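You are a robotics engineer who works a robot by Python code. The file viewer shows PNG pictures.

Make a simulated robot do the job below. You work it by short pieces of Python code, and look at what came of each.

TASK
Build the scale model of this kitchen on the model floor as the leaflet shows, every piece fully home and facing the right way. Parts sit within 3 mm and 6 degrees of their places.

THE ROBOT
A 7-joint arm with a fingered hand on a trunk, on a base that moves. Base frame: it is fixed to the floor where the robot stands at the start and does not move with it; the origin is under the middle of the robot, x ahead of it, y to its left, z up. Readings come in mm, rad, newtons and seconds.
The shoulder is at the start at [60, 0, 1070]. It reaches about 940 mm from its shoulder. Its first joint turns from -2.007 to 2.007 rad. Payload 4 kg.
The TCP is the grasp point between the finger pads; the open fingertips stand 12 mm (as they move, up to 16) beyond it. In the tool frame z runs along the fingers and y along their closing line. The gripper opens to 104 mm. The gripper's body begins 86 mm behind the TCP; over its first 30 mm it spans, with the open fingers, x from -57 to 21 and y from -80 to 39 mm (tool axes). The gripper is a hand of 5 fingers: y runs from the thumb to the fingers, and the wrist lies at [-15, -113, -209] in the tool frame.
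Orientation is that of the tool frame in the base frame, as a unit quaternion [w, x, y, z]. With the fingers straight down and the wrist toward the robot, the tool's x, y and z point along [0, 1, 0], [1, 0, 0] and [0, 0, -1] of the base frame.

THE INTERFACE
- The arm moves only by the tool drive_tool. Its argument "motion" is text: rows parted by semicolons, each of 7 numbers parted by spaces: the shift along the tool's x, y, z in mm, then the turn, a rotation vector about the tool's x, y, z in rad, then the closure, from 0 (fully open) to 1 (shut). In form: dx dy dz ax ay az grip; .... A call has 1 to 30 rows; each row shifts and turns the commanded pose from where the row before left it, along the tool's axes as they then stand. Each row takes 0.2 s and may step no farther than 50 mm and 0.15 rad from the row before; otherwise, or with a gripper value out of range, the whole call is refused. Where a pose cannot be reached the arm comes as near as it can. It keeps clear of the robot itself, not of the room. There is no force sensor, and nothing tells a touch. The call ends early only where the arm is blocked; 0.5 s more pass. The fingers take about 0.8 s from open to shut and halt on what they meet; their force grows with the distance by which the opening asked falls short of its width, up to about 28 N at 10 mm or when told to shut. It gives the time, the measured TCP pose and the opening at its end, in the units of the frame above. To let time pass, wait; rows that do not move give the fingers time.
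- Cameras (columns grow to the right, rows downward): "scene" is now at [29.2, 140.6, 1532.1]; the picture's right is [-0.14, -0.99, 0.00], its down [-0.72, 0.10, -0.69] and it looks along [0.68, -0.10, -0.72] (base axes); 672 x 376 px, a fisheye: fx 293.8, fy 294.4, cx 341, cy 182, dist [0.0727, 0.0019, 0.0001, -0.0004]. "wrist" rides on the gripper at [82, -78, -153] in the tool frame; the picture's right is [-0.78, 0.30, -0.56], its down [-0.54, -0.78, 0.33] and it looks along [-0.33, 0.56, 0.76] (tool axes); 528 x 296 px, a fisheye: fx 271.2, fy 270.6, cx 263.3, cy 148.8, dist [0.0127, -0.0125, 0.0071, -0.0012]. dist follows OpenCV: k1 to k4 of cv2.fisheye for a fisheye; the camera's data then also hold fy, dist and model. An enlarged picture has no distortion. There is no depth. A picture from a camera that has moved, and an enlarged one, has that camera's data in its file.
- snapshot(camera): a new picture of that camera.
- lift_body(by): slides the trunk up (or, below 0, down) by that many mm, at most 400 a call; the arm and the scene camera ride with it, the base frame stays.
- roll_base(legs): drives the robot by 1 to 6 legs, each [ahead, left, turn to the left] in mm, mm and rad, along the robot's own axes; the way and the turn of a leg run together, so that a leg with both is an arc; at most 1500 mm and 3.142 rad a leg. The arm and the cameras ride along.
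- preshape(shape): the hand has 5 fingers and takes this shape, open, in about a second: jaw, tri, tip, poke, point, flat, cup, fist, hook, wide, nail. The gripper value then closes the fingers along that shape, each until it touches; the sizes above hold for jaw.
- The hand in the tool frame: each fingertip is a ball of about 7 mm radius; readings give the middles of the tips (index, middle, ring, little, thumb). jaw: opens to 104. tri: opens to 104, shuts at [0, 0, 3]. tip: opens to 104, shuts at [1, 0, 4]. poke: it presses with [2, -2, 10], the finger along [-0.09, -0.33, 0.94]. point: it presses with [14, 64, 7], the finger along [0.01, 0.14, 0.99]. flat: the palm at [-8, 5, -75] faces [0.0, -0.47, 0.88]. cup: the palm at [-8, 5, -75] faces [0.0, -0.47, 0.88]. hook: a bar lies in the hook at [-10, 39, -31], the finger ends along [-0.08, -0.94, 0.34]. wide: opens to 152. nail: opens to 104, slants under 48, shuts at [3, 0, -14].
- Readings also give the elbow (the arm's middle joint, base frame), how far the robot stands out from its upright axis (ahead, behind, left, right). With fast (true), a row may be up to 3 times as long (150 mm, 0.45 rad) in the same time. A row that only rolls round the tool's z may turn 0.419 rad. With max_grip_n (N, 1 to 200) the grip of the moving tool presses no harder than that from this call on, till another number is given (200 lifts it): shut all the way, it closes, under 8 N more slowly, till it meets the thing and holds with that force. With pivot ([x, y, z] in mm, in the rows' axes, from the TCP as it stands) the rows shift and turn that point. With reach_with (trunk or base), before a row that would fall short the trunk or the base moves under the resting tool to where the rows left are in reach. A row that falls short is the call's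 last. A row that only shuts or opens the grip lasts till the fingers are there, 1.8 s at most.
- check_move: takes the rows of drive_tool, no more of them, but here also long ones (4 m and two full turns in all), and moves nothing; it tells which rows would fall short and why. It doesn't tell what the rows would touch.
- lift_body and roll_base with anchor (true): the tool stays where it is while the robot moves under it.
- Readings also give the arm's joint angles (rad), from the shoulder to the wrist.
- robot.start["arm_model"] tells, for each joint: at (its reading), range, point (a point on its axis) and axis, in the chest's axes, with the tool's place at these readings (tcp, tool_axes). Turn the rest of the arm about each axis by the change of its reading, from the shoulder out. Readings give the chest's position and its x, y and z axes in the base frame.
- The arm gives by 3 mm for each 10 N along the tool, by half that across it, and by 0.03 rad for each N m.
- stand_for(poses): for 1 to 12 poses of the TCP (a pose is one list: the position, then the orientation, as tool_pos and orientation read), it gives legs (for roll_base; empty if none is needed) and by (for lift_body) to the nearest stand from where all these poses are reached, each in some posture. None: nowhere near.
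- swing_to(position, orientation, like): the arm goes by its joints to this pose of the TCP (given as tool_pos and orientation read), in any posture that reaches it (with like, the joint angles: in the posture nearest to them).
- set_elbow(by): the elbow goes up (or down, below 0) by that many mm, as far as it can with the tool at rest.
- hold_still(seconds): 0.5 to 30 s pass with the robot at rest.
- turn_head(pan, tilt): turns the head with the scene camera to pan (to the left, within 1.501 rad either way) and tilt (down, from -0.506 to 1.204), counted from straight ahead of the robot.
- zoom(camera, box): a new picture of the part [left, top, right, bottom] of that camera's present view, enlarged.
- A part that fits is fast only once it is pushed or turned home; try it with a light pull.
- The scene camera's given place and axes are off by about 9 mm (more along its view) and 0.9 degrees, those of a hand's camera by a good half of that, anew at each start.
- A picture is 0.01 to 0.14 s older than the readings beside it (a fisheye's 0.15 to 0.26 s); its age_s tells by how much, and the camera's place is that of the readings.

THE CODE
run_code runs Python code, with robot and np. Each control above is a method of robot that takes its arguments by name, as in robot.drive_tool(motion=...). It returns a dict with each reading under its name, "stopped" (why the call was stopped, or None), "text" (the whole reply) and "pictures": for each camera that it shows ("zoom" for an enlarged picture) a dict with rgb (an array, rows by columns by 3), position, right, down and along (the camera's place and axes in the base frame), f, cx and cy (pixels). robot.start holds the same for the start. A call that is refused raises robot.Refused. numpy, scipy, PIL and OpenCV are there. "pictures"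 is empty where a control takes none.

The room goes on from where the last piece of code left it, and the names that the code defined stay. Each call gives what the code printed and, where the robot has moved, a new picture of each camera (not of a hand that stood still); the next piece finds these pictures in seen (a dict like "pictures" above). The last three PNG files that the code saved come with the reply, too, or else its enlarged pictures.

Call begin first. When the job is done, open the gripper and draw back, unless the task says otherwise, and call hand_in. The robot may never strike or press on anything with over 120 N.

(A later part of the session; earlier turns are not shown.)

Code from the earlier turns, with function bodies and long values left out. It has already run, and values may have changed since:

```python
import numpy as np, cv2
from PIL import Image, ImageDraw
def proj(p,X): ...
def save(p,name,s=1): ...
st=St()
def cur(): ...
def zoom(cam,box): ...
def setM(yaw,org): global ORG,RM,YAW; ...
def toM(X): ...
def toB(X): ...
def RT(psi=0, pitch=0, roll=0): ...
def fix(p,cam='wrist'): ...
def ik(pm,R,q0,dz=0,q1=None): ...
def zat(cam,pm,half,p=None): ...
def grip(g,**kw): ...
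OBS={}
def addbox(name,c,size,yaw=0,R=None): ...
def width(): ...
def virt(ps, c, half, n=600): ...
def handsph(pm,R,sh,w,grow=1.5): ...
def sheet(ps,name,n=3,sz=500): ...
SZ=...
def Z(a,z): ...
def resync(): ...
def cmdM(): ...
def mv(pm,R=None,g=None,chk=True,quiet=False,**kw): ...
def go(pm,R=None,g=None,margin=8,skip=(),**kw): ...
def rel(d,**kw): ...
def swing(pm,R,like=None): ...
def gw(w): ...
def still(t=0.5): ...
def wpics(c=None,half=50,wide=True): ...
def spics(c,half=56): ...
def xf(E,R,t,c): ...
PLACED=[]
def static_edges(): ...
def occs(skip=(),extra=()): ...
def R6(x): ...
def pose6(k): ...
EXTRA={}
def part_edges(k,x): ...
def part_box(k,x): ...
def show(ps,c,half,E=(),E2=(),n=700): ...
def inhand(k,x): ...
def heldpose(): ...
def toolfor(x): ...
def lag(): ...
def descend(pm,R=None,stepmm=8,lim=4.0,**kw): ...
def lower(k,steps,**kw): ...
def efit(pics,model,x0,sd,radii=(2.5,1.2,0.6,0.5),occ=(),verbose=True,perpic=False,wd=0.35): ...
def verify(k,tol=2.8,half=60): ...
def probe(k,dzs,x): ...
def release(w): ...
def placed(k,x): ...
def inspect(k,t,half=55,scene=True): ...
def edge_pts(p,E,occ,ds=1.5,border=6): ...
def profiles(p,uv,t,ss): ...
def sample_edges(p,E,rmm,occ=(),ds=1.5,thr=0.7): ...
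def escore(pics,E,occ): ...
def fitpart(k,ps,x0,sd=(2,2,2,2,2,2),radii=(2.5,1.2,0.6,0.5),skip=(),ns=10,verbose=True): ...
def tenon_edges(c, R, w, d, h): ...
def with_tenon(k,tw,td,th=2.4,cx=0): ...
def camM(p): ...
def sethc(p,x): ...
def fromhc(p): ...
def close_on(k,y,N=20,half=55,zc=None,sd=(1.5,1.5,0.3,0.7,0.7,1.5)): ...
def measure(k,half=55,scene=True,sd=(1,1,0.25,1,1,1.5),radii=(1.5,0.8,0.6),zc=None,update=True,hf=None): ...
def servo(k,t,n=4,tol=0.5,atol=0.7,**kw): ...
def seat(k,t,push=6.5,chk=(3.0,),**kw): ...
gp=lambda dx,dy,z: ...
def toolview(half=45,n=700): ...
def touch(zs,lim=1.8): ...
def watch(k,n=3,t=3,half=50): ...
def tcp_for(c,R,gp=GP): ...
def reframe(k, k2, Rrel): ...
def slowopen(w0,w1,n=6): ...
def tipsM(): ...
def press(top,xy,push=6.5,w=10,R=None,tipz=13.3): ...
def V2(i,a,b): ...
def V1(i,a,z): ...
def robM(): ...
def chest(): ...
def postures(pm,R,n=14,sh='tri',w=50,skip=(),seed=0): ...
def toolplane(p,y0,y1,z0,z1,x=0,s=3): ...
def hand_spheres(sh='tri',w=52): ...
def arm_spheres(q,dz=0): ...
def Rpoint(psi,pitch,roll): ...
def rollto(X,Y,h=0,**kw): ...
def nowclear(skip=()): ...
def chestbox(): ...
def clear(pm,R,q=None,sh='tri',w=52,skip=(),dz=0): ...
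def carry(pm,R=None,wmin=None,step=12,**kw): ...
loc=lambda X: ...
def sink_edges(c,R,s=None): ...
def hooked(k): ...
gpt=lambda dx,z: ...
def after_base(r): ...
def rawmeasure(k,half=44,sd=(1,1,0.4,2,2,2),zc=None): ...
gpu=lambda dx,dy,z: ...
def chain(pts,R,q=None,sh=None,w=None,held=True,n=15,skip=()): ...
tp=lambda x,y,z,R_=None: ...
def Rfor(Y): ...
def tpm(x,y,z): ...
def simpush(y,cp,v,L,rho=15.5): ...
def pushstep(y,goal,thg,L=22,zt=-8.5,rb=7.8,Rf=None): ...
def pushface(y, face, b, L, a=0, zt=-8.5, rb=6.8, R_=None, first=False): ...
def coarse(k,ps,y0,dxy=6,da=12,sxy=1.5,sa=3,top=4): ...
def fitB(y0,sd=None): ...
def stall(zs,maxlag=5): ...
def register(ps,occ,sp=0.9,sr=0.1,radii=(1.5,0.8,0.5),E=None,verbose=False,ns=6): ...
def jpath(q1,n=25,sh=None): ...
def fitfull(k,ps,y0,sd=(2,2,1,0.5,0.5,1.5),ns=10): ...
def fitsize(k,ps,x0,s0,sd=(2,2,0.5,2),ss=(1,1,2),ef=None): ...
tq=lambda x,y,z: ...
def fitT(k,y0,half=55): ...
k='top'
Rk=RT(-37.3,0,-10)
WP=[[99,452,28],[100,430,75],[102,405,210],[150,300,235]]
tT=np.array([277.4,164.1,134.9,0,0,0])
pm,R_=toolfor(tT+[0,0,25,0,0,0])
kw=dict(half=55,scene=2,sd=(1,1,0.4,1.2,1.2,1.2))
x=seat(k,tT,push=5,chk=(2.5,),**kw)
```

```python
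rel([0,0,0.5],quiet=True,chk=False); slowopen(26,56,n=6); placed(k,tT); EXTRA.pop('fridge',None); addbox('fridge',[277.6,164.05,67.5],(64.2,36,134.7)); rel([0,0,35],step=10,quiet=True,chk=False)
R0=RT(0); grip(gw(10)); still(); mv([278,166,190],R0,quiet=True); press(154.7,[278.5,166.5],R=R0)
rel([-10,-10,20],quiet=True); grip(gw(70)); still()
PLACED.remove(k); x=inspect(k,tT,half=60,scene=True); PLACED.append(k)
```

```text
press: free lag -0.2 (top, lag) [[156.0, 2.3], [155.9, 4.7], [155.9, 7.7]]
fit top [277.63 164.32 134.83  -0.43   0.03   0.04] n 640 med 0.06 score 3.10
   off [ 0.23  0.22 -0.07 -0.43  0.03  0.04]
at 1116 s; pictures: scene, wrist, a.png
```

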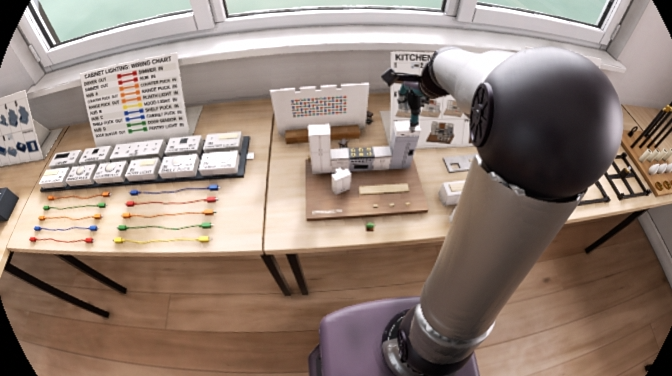

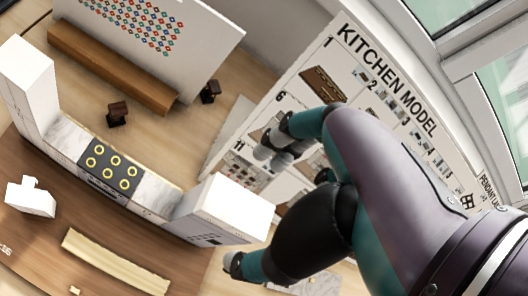

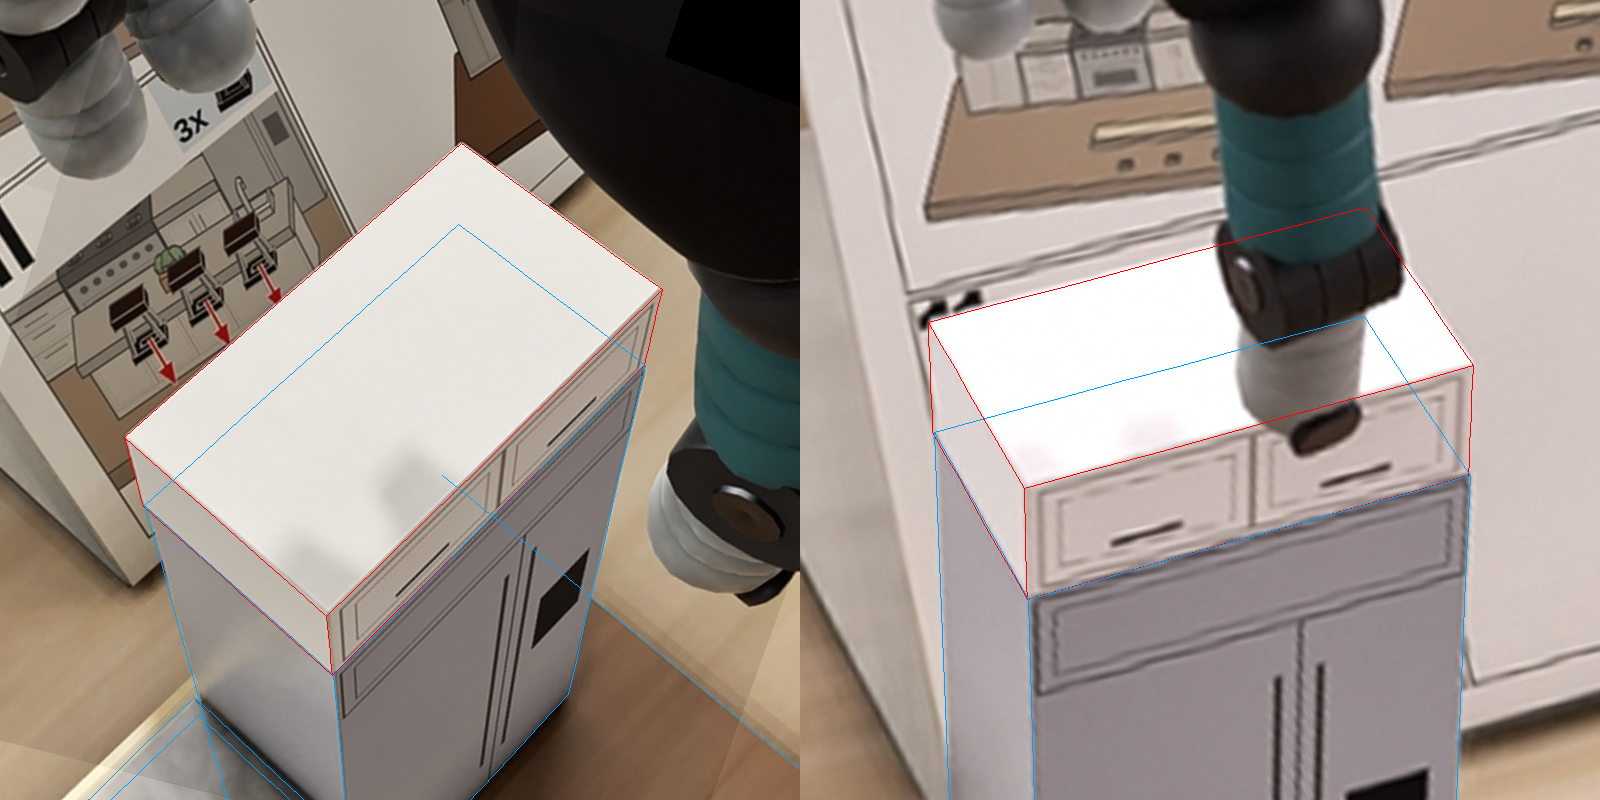

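```python
def LPt(u,v): # u from the left edge, v from the top edge, mm
    return np.array([266+u,389,248])+v*np.array([0,-0.507,-0.862])
Rl=RT(-10,20,-10)
go([330,150,260],Rl,quiet=True); still()
f=robot.snapshot(camera='wrist')['pictures']['wrist']; save(f,'w.png',2)
ims=[]
for u_,v_ in ((45,160),(128,160)):
    p=zat('wrist',LPt(u_,v_),38,f); ims.append(Image.fromarray(virt([p],LPt(u_,v_),48,750)['rgb']))
sheet(ims,'a.png',2,750)
```

```text
at 1118 s; pictures: scene, wrist, w.png, a.png
```

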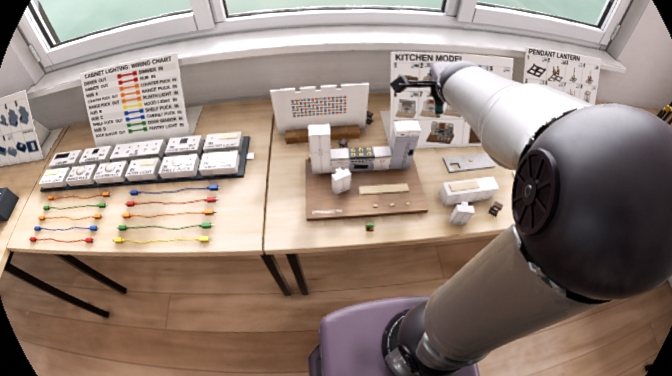

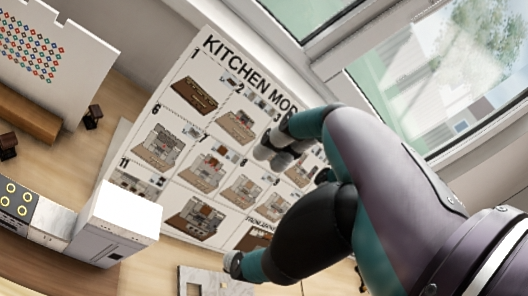

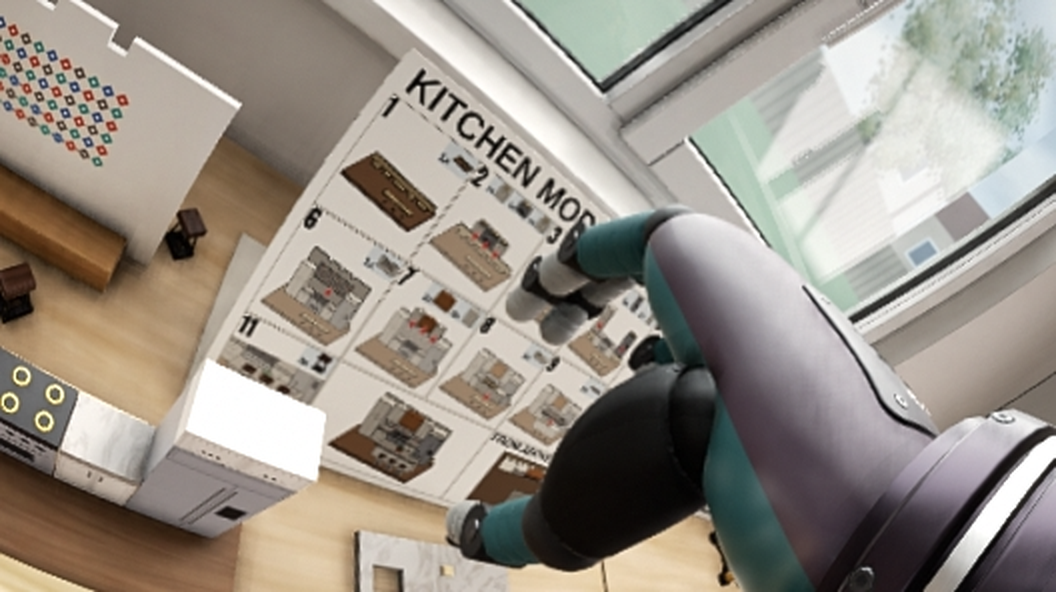

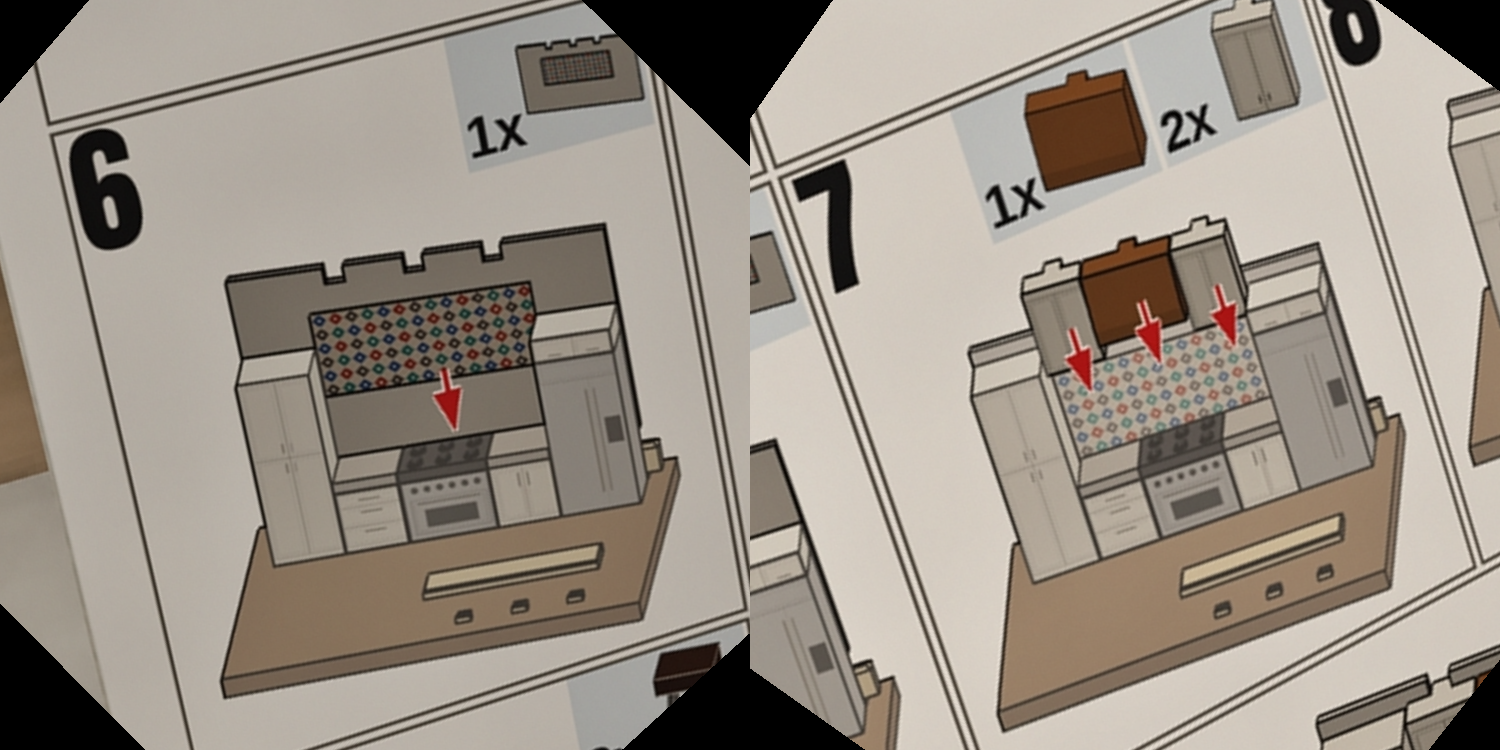

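```python
WV=[]
def wallpics():
    still(); f=robot.snapshot(camera='wrist')['pictures']['wrist']; sph=handsph(toM(cur()[0]),cur()[1],st.sh,width(),2); out=[]
    for b in ([5,0,155,150],[5,146,155,296],[135,0,285,150],[135,146,285,296],[265,0,415,150]): p=fix(zoom('wrist',b)); p['sph']=sph; out.append(p)
    return out,f
ims=[]
for p,R_ in (([260,215,250],RT(10,15,-5)),([130,215,250],RT(5,15,-5)),([-10,225,245],RT(0,12,-5))):
    go(p,R_,quiet=True); ps,f=wallpics(); WV.append(ps); ims.append(Image.fromarray(f['rgb']))
sheet(ims,'a.png',2,800)
```

```text
at 1123 s; pictures: scene, wrist, a.png
```

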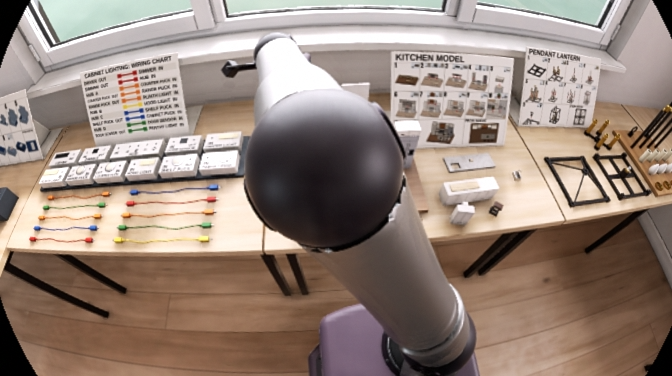

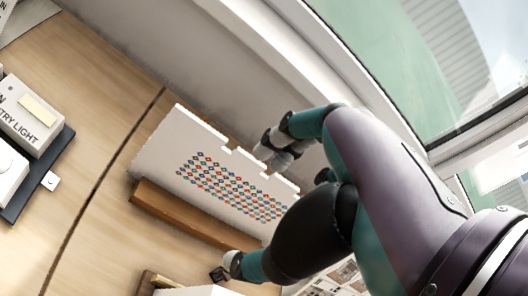

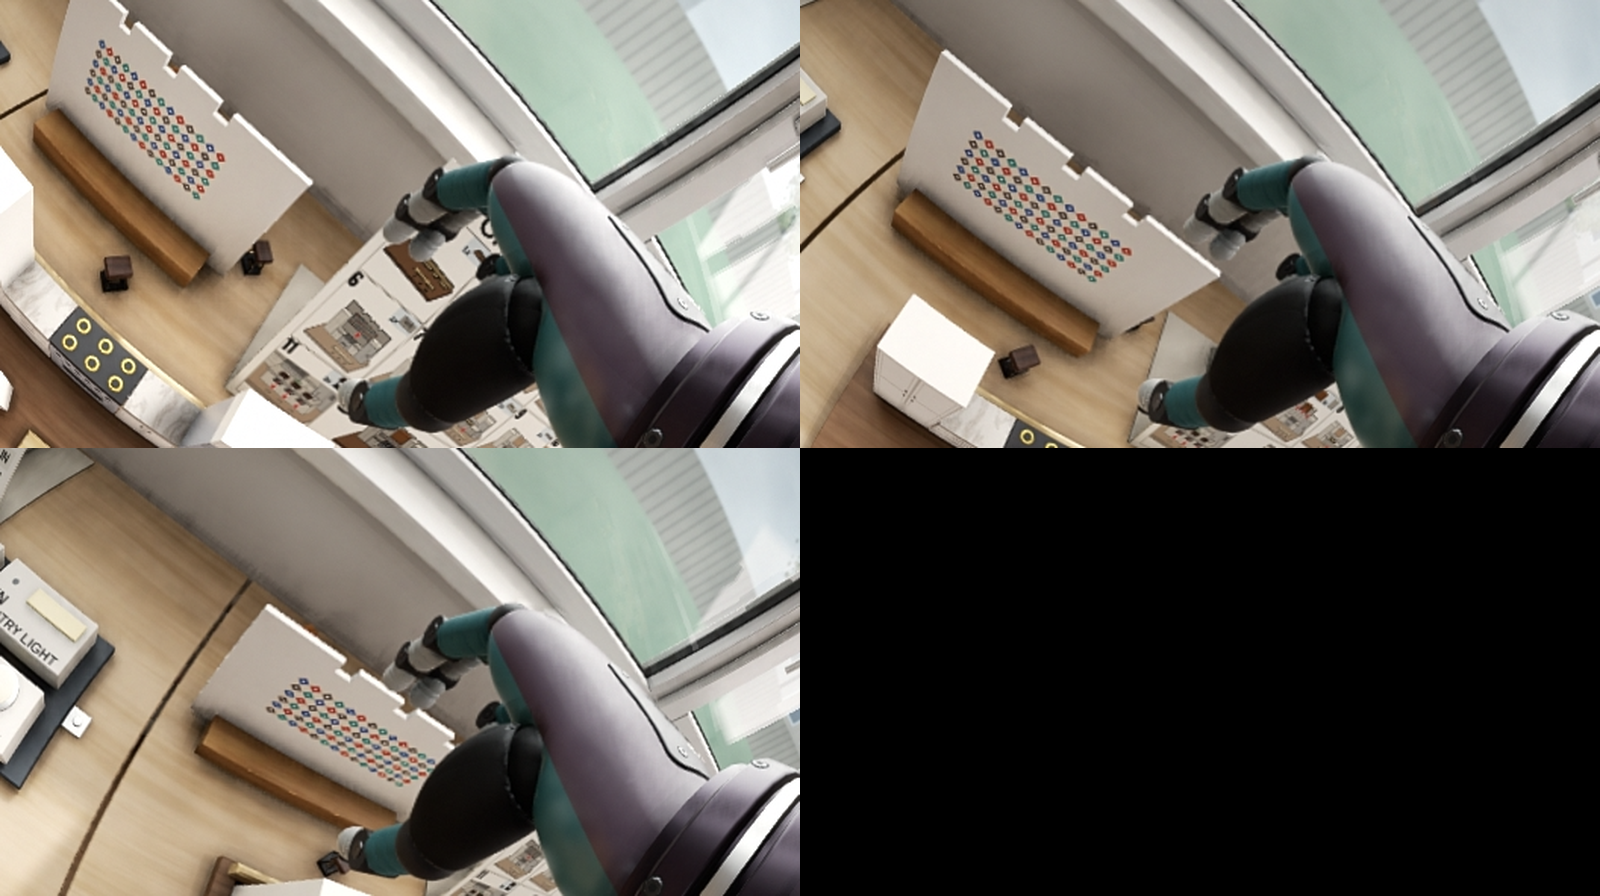

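```python
def planeview(ps,c,ex,ey,x0,x1,y0,y1,s=4):
    xs=np.arange(x0,x1,1/s); ys=np.arange(y1,y0,-1/s); U,V=np.meshgrid(xs,ys); Xb=toB((c+U[...,None]*ex+V[...,None]*ey).reshape(-1,3)); out=np.zeros(U.shape+(3,),np.uint8)
    for q in sorted(ps,key=lambda q:q['f']):
        uv=proj(q,Xb).reshape(U.shape+(2,)).astype(np.float32); h,w=q['rgb'].shape[:2]; m=(uv[...,0]>1)&(uv[...,0]<w-2)&(uv[...,1]>1)&(uv[...,1]<h-2)&(((Xb-q['position'])@q['along']).reshape(U.shape)>0)
        out[m]=cv2.remap(q['rgb'],uv[...,0],uv[...,1],cv2.INTER_CUBIC)[m]
    I=Image.fromarray(out); d=ImageDraw.Draw(I)
    for x_ in range(int(np.ceil(x0/10)*10),int(x1),10): d.line([((x_-x0)*s,0),((x_-x0)*s,8 if x_%50 else 16)],fill=(0,255,255)); 
    for x_ in range(int(np.ceil(x0/50)*50),int(x1),50): d.text(((x_-x0)*s+2,14),str(x_),fill=(0,255,255))
    for y_ in range(int(np.ceil(y0/10)*10),int(y1),10): d.line([(0,(y1-y_)*s),(8,(y1-y_)*s)],fill=(0,255,255)); d.text((10,(y1-y_)*s-5),str(y_),fill=(0,255,255))
    return I
xw=np.array([55.2,332.4,-18,-1.9,0,1.8]); Rw=R6(xw); print(OBS['wall'],OBS['holder'])
I=planeview(WV[1],xw[:3]+Rw@[0,-3,0],Rw[:,0],Rw[:,2],-160,160,-12,200,s=5); I.save('a.png')
```

```text
(array([ 55.5, 335.5,  73. ]), array([145. ,   3. ,  91.5]), array([[ 1.  , -0.03, -0.  ],
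       [ 0.03,  1.  ,  0.03],
       [ 0.  , -0.03,  1.  ]])) (array([ 55., 333.,  -3.]), array([126. ,  42.5,  15. ]), array([[ 1.  , -0.03,  0.  ],
       [ 0.03,  1.  ,  0.  ],
       [ 0.  ,  0.  ,  1.  ]]))
at 1123 s; pictures: a.png
```

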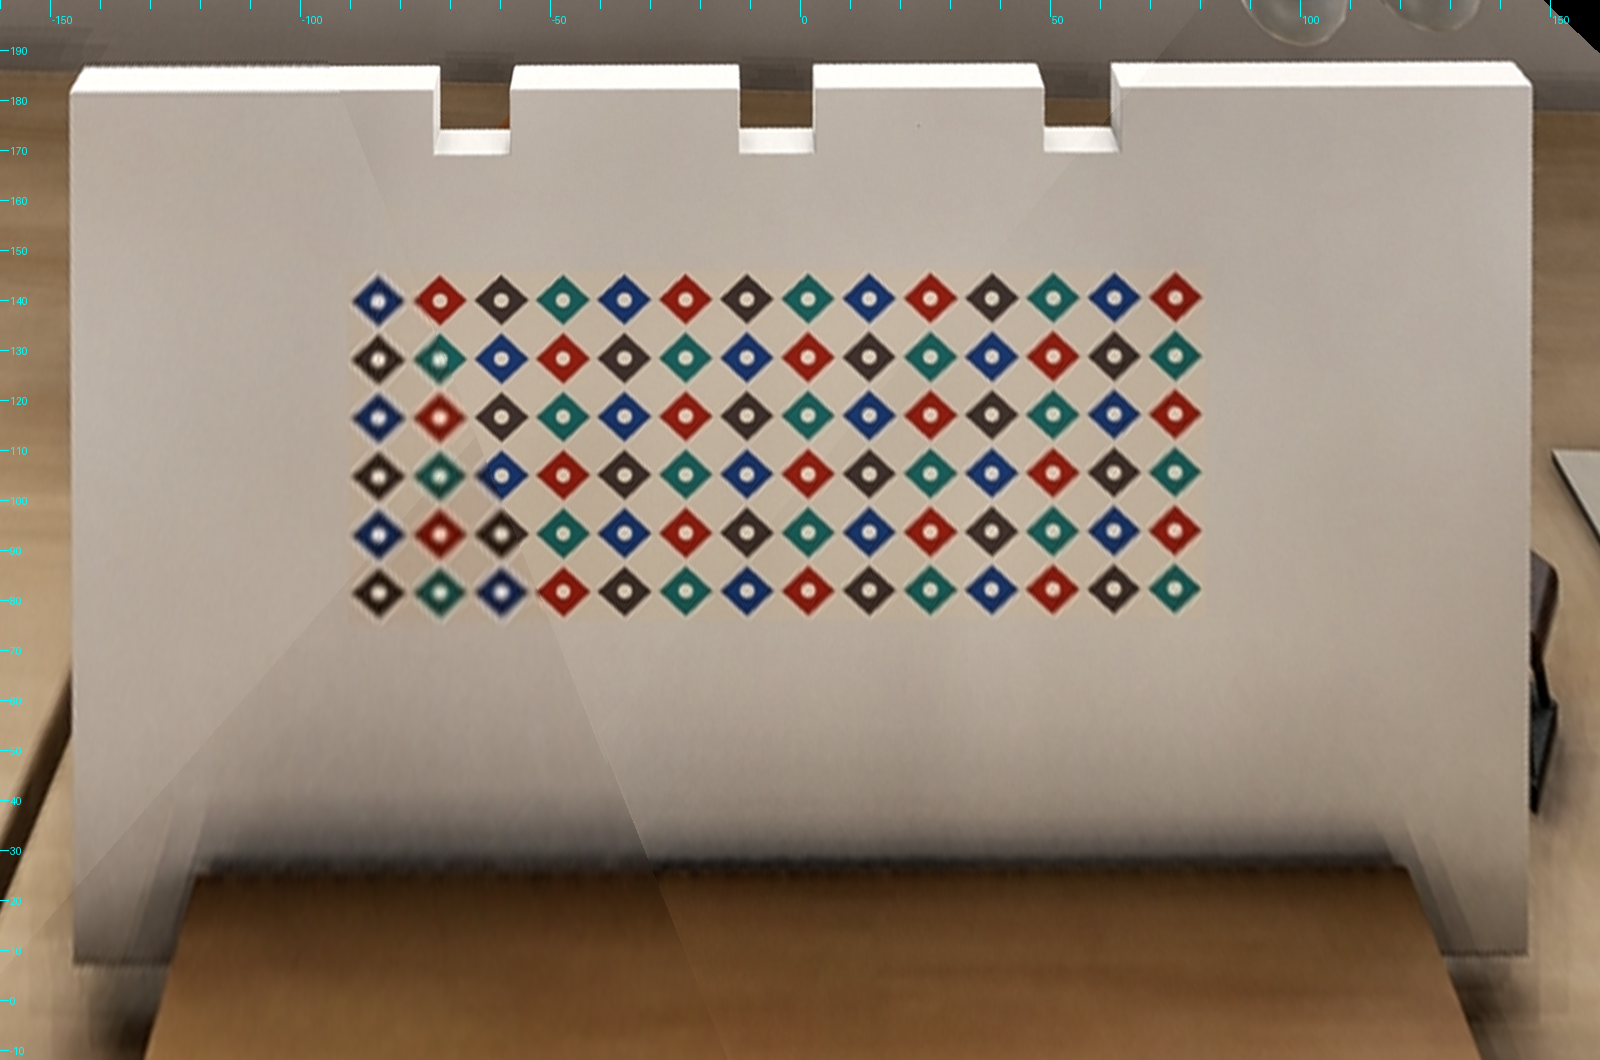

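```python
def wall_edges(c,R,s,tiles=True):
    W,H,Tk,n1,n2,n3,nw,nd,tx,px,tz,pz,dx,dz=s; ex,ey,ez=R.T; Pt=lambda x,y,z: c+R@np.array([x,y*Tk/2,z]); E=[]
    xs=[-W/2,n1-nw/2,n1+nw/2,n2-nw/2,n2+nw/2,n3-nw/2,n3+nw/2,W/2]
    for y_ in (-1,1):
        ny=ey*y_
        E.append((Pt(-W/2,y_,0),Pt(W/2,y_,0),-ez,ny,'b'))
        for sx in (-1,1): E.append((Pt(sx*W/2,y_,0),Pt(sx*W/2,y_,H/2),sx*ex,ny,'v')); E.append((Pt(sx*W/2,y_,H/2),Pt(sx*W/2,y_,H),sx*ex,ny,'v'))
        for i in range(7): z_=H-nd*(i%2); E.append((Pt(xs[i],y_,z_),Pt(xs[i+1],y_,z_),ez,ny,'t'))
        if y_<0:
            for i in range(1,7): E.append((Pt(xs[i],y_,H-nd),Pt(xs[i],y_,H),ex*(1 if i%2 else -1),ny,'n'))
    for sx in (-1,1): E.append((Pt(sx*W/2,-1,H),Pt(sx*W/2,1,H),ez,sx*ex,'e'))
    if tiles:
        for i in (0,2,4,6,7,9,11,13):
            for j in (0,2,3,5):
                x_=tx+(i-6.5)*px; z_=tz+(j-2.5)*pz; q=[Pt(x_-dx,-1,z_),Pt(x_,-1,z_+dz),Pt(x_+dx,-1,z_),Pt(x_,-1,z_-dz)]
                for a in range(4): E.append((q[a],q[(a+1)%4],-ey,-ey,'d'))
    return E
s0=np.array([290,173.5,6,-65.3,-4.7,56,15,12.8,-4.7,12.2,102.5,11.65,5.3,5.1]); occ=[OBS['holder'],OBS['pantry']]
x0=np.array([55.2,332.6,-10,-1.9,0,1.8])
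xa=efit(WV[1],lambda x:wall_edges(x[:3],R6(x),s0),x0,[3,3,3,1,1,1],radii=(2,1,0.6),occ=occ)
XW=[]
for v in WV:
    best=None
    for tr in range(6):
        xi=xa+np.r_[np.random.default_rng(tr).normal(size=3)*1.5*(tr>0),0,0,0]; x=efit(v,lambda x:wall_edges(x[:3],R6(x),s0),xi,[3,3,3,1,1,1],radii=(2,1,0.6),occ=occ,verbose=False); sc=escore(v,wall_edges(x[:3],R6(x),s0),occ)[0]
        if best is None or sc>best[0]: best=(sc,x,efit.med)
        if tr>=1 and best[2]<0.13: break
    print(best); XW.append(best[1])
allv=[p for v in WV for p in v]; vid=[i for i,v in enumerate(WV) for p in v]
mod=lambda x,i: wall_edges(x[14+6*vid[i]:17+6*vid[i]],R6(x[14+6*vid[i]:20+6*vid[i]]),x[:14])
xx=efit(allv,mod,np.r_[s0,np.concatenate(XW)],np.r_[[0,2,1,1,1,1,1,1,1,0.2,2,0.2,0.5,0.5],[2,2,2,1,1,1]*3],radii=(0.8,0.5),occ=occ,perpic=True)
SW=xx[:14]; print(SW); print(xx[14:].reshape(3,6))
```

```text
fit [ 55.52 331.62  -7.75  -1.73  -0.15   1.91] n 1399 med 0.06
(np.float32(3.6999714), array([ 54.79, 333.33,  -7.36,  -1.59,  -0.3 ,   1.81]), np.float64(0.0766893957054757))
(np.float32(3.794372), array([ 55.53, 331.62,  -7.75,  -1.72,  -0.15,   1.91]), np.float64(0.06026637617527765))
(np.float32(3.3676476), array([ 54.78, 331.48,  -7.01,  -1.67,   0.  ,   2.23]), np.float64(0.07084150934544625))
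fit [290.   174.8    5.9  -65.66  -5.01  55.53  15.14  12.96  -5.13  12.15 103.66  11.67   5.51   4.88  55.09 333.39  -8.35  -1.44  -0.17   1.96  55.66 331.59
  -8.53  -1.53  -0.02   2.06  54.8  331.25  -7.3   -1.4   -0.05   2.18] n 3825 med 0.05
[290.   174.8    5.9  -65.66  -5.01  55.53  15.14  12.96  -5.13  12.15 103.66  11.67   5.51   4.88]
[[ 55.09 333.39  -8.35  -1.44  -0.17   1.96]
 [ 55.66 331.59  -8.53  -1.53  -0.02   2.06]
 [ 54.8  331.25  -7.3   -1.4   -0.05   2.18]]
at 1123 s; pictures: none, as the robot has not moved
```

```python
k='wall'; SZ[k]=(290,5.9,174.8); EXTRA[k]=lambda c,R: wall_edges(c,R,SW)
xw=xx[14:].reshape(3,6).mean(0); Rw=R6(xw); OBS['wall']=part_box(k,xw)
Rk=RM@Rw@RM.T@RT(0); pg=tcp_for(xw[:3]+Rw@[0,0,174.8-23],Rk); print(xw,pg)
grip(gw(30)); still()
chain([cmdM(),[55,300,240],pg+[0,1,55],pg],[st.cmd[1],Rk,Rk,Rk],held=False)
chain([pg,pg+[0,1.5,55],[58,215,205],[165,215,205],[165,186.5,190],[165,186.5,145]],[Rk,Rk]+[RT(0)]*4,held=False,skip=('wall',),q=ik(pg,Rk,np.array(st.r['joint angles']))[0],w=6)
go([55,300,240],Rk,quiet=True); go(pg+[0,1.2,45],Rk); still()
def wfit(x0,sd=(2,2,2,1,1,1),reg=False,ps=None):
    ps=ps or wallpics()[0]; occ=occs(skip=('wall',))+[OBS['holder']]
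    best=None
    for tr in range(6):
        xi=x0+np.r_[np.random.default_rng(tr).normal(size=3)*1.5*(tr>0),0,0,0]; x=efit(ps,lambda x:part_edges('wall',x),xi,np.array(sd)*1.5,radii=(2,1,0.6),occ=occ,verbose=False); sc=escore(ps,part_edges('wall',x),occ)[0]
        if best is None or sc>best[0]: best=(sc,x,efit.med,len(efit.r))
        if tr>=1 and best[2]<0.09: break
    print('wall',best); wfit.ps=ps; return best[1]
y=wfit(xw); print(y[:3]+R6(y)@[0,0,151.8],tipsM()[[0,1,4]])
show(wfit.ps,y[:3]+[-30,0,120],130,part_edges(k,y),n=900).save('a.png')
```

```text
[ 55.18 332.07  -8.06  -1.45  -0.08   2.07] [ 55.13 336.02 147.39]
[ 55. 300. 240.] e 0.000 [(62.4, 'fing', 'wall'), (83.0, 'thumb', 'wall'), (83.7, 'thumb', 'pantry')] held None q [-0.48  0.66 -0.47  1.08  0.25  0.83  0.05]
[ 55.13 337.02 202.39] e 0.000 [(29.7, 'fing', 'wall'), (31.0, 'thumb', 'wall'), (64.9, 'curl', 'wall')] held None q [-0.42  0.8  -0.44  0.96  0.29  0.82  0.04]
[ 55.13 336.02 147.39] e 0.000 [(10.4, 'curl', 'wall'), (12.0, 'fing', 'wall'), (12.1, 'thumb', 'wall')] held None q [-0.42  0.84 -0.42  1.06  0.3   0.68  0.03]
[ 55.13 337.52 202.39] e 0.000 [(122.9, 'thumb', 'pantry'), (127.3, 'fing', 'sill'), (128.0, 'palm', 'sill')] held None q [-0.4   0.79 -0.4   0.96  0.25  0.81  0.06]
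[ 58. 215. 205.] e 0.000 [(45.1, 'thumb', 'pantry'), (55.7, 'fing', 'pantry'), (88.5, 'curl', 'pantry')] held None q [-0.65  0.45 -0.52  1.53  0.12  0.58  0.18]
[165. 215. 205.] e 0.000 [(45.1, 'thumb', 'pantry'), (55.7, 'fing', 'pantry'), (88.0, 'fing', 'top')] held None q [-0.37  0.38 -0.43  1.6   0.26  0.55 -0.15]
[165.  186.5 190. ] e 0.000 [(72.0, 'fing', 'top'), (75.6, 'curl', 'top'), (79.4, 'thumb', 'top')] held None q [-0.4   0.32 -0.44  1.72  0.24  0.48 -0.14]
[165.  186.5 145. ] e 0.000 [(41.8, 'curl', 'top'), (55.1, 'curl', 'fridge'), (65.5, 'fing', 'top')] held None q [-0.34  0.38 -0.38  1.78  0.31  0.36 -0.2 ]
at [ 53.4 335.4 191. ] err [-1.7 -1.8 -1.4] rot [-0.  -0.   0.1] w 30.5 q [-0.41  0.79 -0.41  1.    0.26  0.78  0.05]
wall (np.float32(3.553152), array([ 55.99, 331.46,  -8.43,  -1.6 ,  -0.19,   1.95]), np.float64(0.060506393641697104), 987)
[ 55.35 335.68 143.31] [[ 43.78 356.84 188.35]
 [ 61.85 357.84 188.21]
 [ 53.91 311.94 190.41]]
at 1129 s; pictures: scene, wrist, a.png
```

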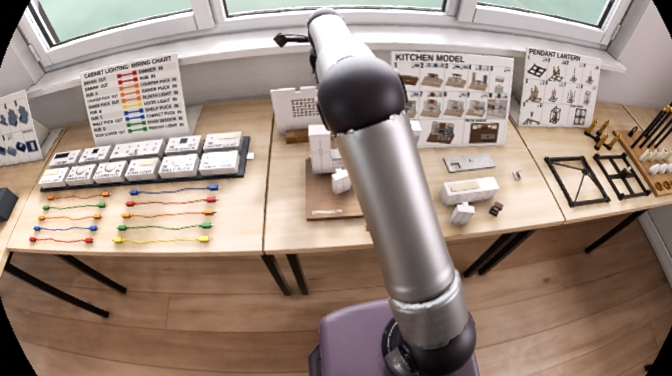

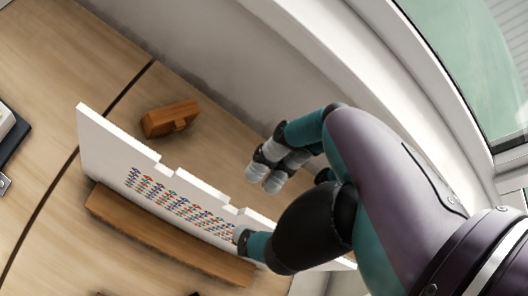

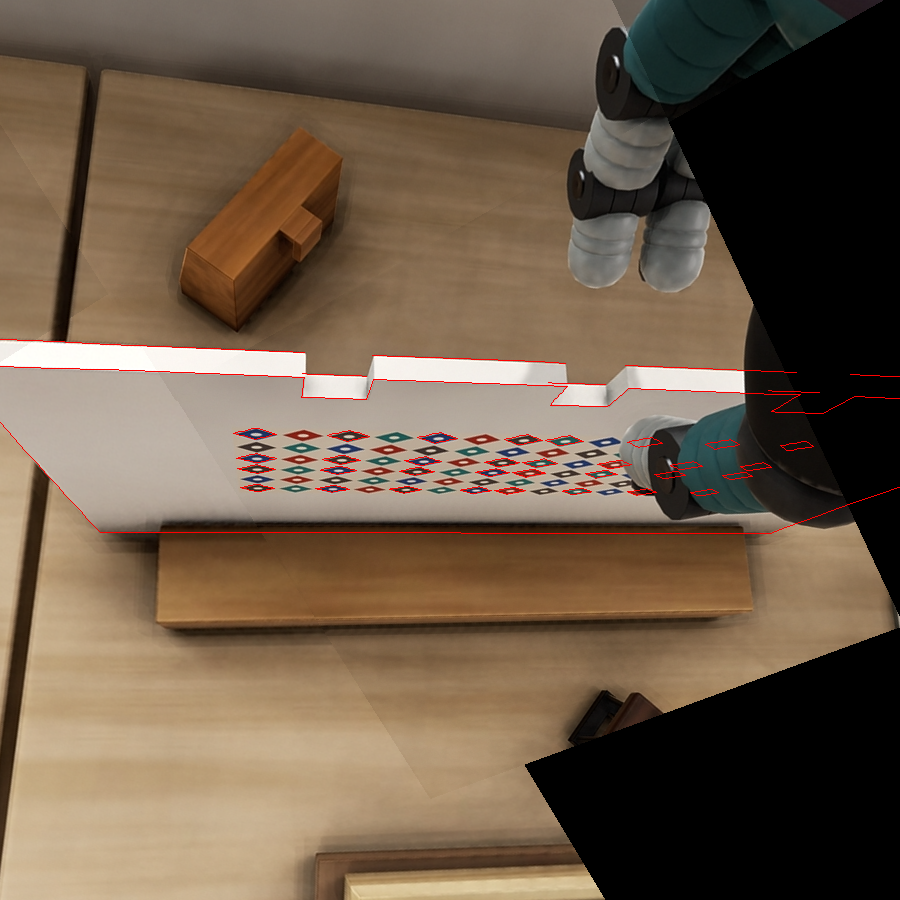

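```python
pg=np.array([56.3,337.3,147.3]); descend(pg,Rk,stepmm=8); print(tipsM()[[0,1,4]])
y=wfit(y); grip(gw(14)); still(); grip(1.0,max_grip_n=24); still(); print(width(),st.r['fingertips'],lag())
x=wfit(y); sethc(wfit.ps[0],x); inhand(k,x-np.r_[lag(),0,0,0]); OBS.pop('wall')
show(wfit.ps,x[:3]+[-30,0,120],130,part_edges(k,x),n=900).save('a.png')
```

```text
down at [ 55.9  335.39 146.03] lag [-0.4  -1.91 -1.27]
[[ 46.17 356.95 142.  ]
 [ 64.25 357.94 141.83]
 [ 56.31 312.04 143.97]]
wall (np.float32(3.5574043), array([ 55.95, 332.17,  -9.01,  -1.57,  -0.1 ,   1.93]), np.float64(0.04937727523713129), 850)
2.8 [[6.5, 6.7, 2.8], [-7.9, 6.6, 3.8], [-25.1, -6.8, -62.7], [-35.8, -7.0, -67.4], [0.0, -8.0, 2.7]] [-0.96 -2.48 -1.07]
wall (np.float32(3.5897663), array([ 57.14, 331.98,  -8.97,  -1.35,  -0.09,   1.76]), np.float64(0.04465684943128055), 850)
at 1139 s; pictures: scene, wrist, a.png
```

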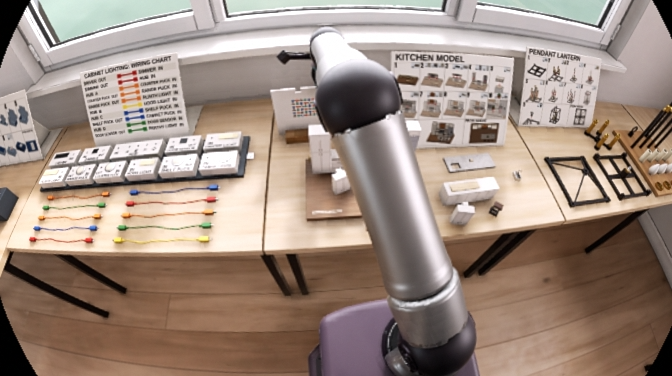

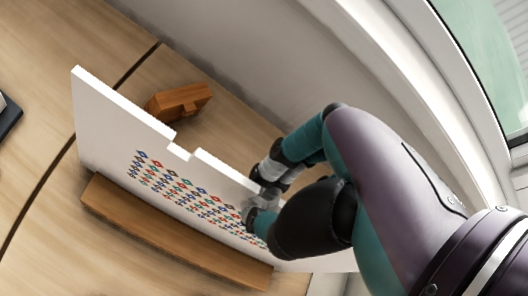

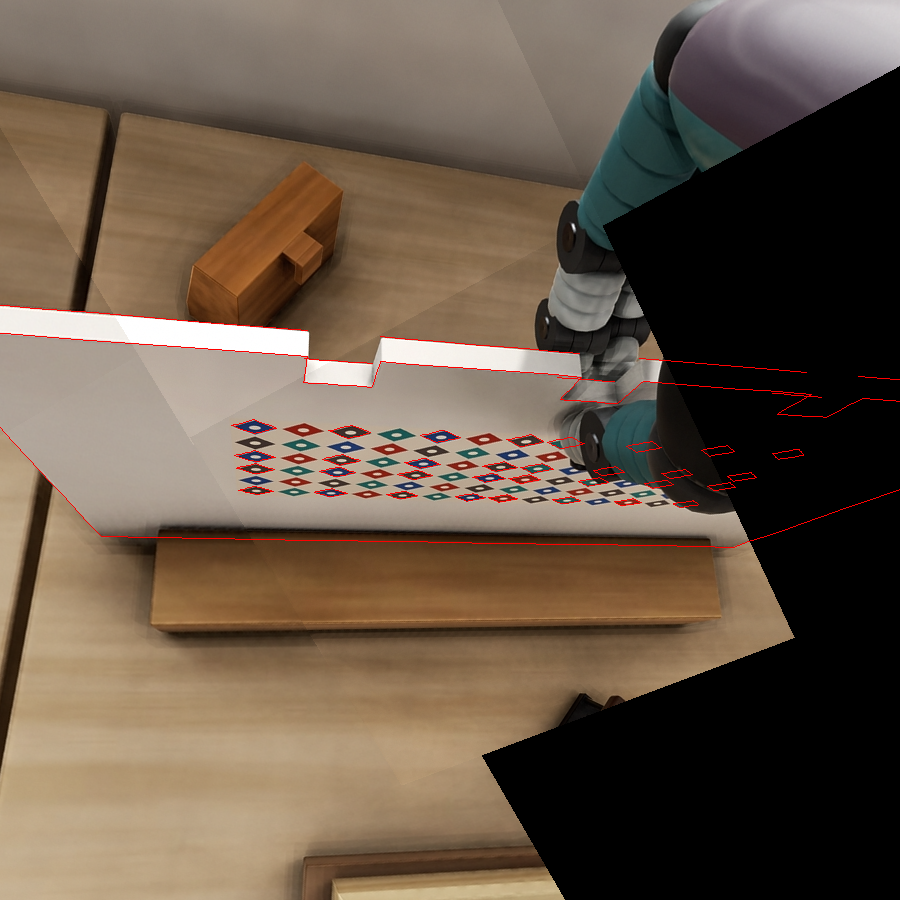

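```python
def whold():
    ps=wallpics()[0]; x0=fromhc(ps[0]); x=wfit(x0,ps=ps); print('   moved in hand',x-x0,'w',width(),'lag',lag()); sethc(ps[0],x); return x
rel(Rw@[0,0,9],step=3,quiet=True,chk=False); x=whold(); still(3); x=whold()
```

```text
wall (np.float32(3.5795953), array([ 55.49, 332.27,   0.26,  -1.25,   0.25,   1.88]), np.float64(0.04355802667074385), 850)
   moved in hand [-1.17 -0.44 -0.15 -0.02  0.31 -0.05] w 3.5 lag [-1.45 -0.72 -1.47]
wall (np.float32(3.5933404), array([ 56.21, 331.91,   0.04,  -1.61,   0.46,   1.96]), np.float64(0.043750828786160295), 842)
   moved in hand [ 0.49 -0.44 -0.14 -0.37  0.21  0.2 ] w 1.2 lag [-1.14 -0.7  -1.57]
at 1144 s; pictures: scene, wrist, 2797_zoom.png, 2798_zoom.png, 2799_zoom.png
```

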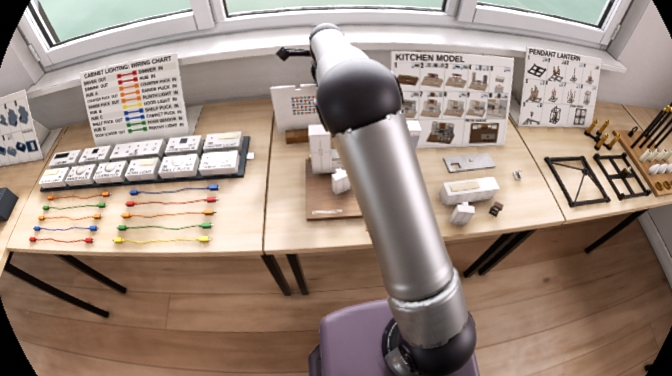

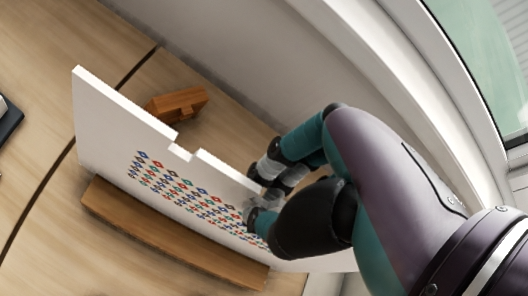

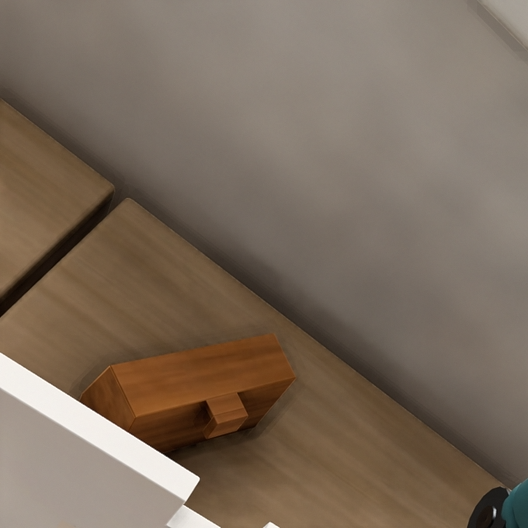

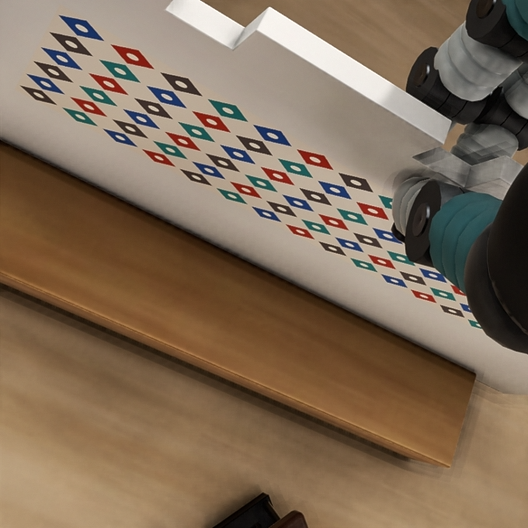

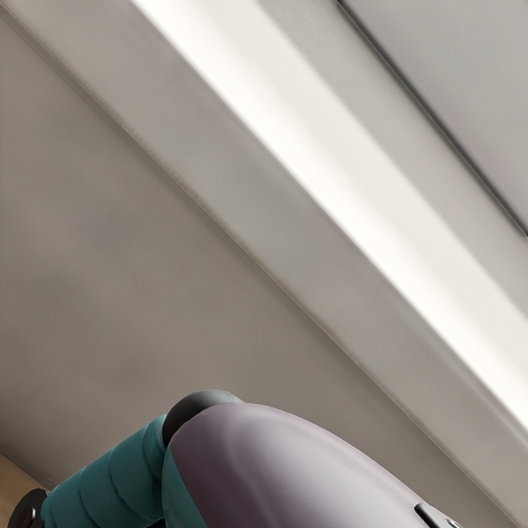

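```python
still(4); x=whold(); print(st.r['fingertips'])
descend(cmdM()+Rw@[0,0,46],Rk,stepmm=16); x=whold(); print(st.r['fingertips'])
```

```text
wall (np.float32(3.583064), array([ 53.76, 331.83,   0.03,  -1.57,   1.07,   2.01]), np.float64(0.044419286384693446), 846)
   moved in hand [-2.27 -0.03 -0.    0.05  0.61 -0.02] w 2.4 lag [-1.36 -0.74 -1.57]
[[8.3, 7.7, 2.5], [-9.9, 6.2, 3.3], [-25.1, -3.5, -65.3], [-37.4, -5.0, -71.1], [-0.7, -8.1, 2.7]]
down at [ 54.99 336.66 201.83] lag [-1.18 -2.03 -0.45]
wall (np.float32(3.6210659), array([ 57.  , 329.6 ,  47.01,  -2.86,  -0.05,   0.2 ]), np.float64(0.04399398853731879), 885)
   moved in hand [ 2.67 -3.11  0.12 -1.21 -1.   -1.74] w 2.3 lag [-1.3  -2.1  -0.25]
[[7.7, 6.4, 4.0], [-9.9, 6.2, 3.3], [-25.1, -3.5, -65.3], [-37.4, -5.0, -71.1], [0.5, -8.2, 1.8]]
at 1153 s; pictures: scene, wrist, 2816_zoom.png, 2817_zoom.png, 2818_zoom.png
```

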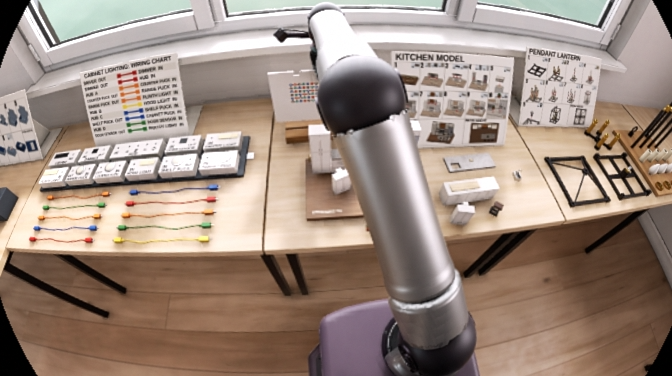

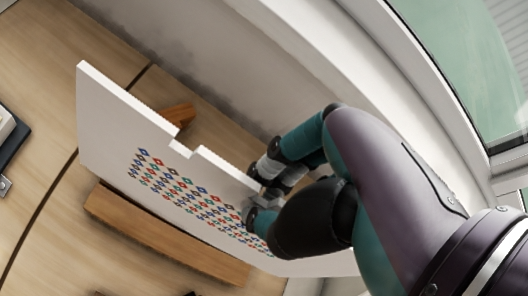

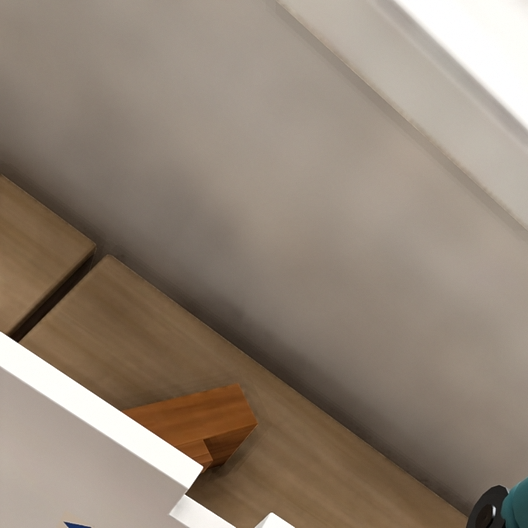

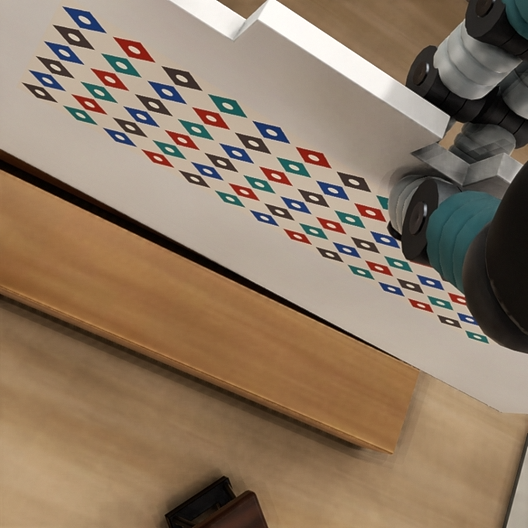

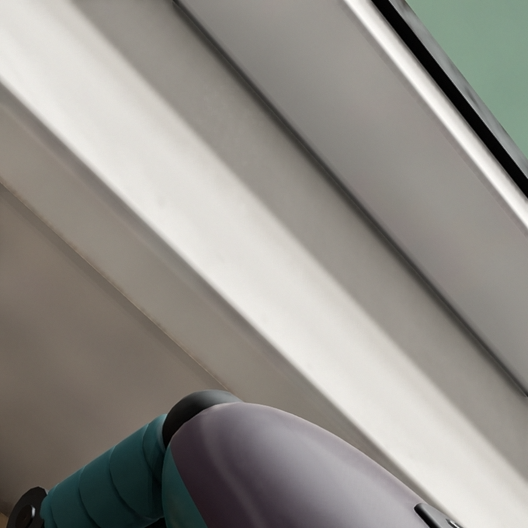

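```python
inhand(k,x-np.r_[lag(),0,0,0]); tW=np.array([165.1,186.5,-10.3,0,0,0])
pa,Ra=toolfor(np.array([60,215,50,0,0,0.])); pb,Rb=toolfor(np.array([165.1,205,50,0,0,0.]))
chain([cmdM(),pa,pb],[Rk,Ra,Rb])
def wmeasure(scene=True,n=1):
    hb=part_box('wall',heldpose()); hb=(hb[0],hb[1]+[2,3,2],hb[2]); pw=register(wallpics()[0],occs(extra=[hb]),sp=1.2,sr=0.15); x0=fromhc(pw[0]); ps=list(pw)
    x=wfit(x0,ps=pw); sethc(pw[0],x); print('   meas',x,'hand',x-x0,'reg',register.x,'lag',lag())
    E=part_edges('wall',x); ims=[show(pw,np.array([60,186,60.]),110,E,static_edges(),800)]
    if scene:
        psn=register(spics(np.array([[60,186,70.],[270,186,70]]),56),occs(extra=[hb]),sp=3,sr=0.2,radii=(3,1.5,0.8)); ims.append(show(psn,np.array([165,186,80.]),170,E,static_edges(),800)); wmeasure.psn=psn
    wmeasure.pw=pw; sheet(ims,'a.png',2,800); return x
go(pa,Ra,step=12,astep=0.02,quiet=True); go(pb,Rb,step=12,astep=0.02); still(); x=wmeasure()
```

```text
[ 58.03 214.24 205.17] e 0.000 [(45.6, 'thumb', 'pantry'), (54.1, 'fing', 'pantry'), (88.5, 'curl', 'pantry')] held (26.8, 'stoolA') q [-0.67  0.43 -0.54  1.57  0.14  0.54  0.13]
[163.13 204.24 205.17] e 0.000 [(45.0, 'thumb', 'pantry'), (52.6, 'fing', 'pantry'), (85.1, 'fing', 'top')] held (19.8, 'door') q [-0.39  0.34 -0.44  1.66  0.29  0.51 -0.2 ]
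at [163.2 202.1 205.2] err [ 0.1 -2.2  0.1] rot [ 0.  -0.1  0.3] w 1.5 q [-0.36  0.33 -0.41  1.67  0.27  0.5  -0.2 ]
wall (np.float32(1.8418044), array([162.  , 202.78,  47.29,  -0.54,   1.5 ,   0.92]), np.float64(0.26543630542293684), 576)
   meas [162.   202.78  47.29  -0.54   1.5    0.92] hand [-2.02  1.56 -2.75 -0.65  1.51  0.75] reg [ 1.    1.31  1.48 -0.22 -0.02  0.01] lag [ 0.29 -2.21 -0.14]
at 1159 s; pictures: scene, wrist, a.png
```

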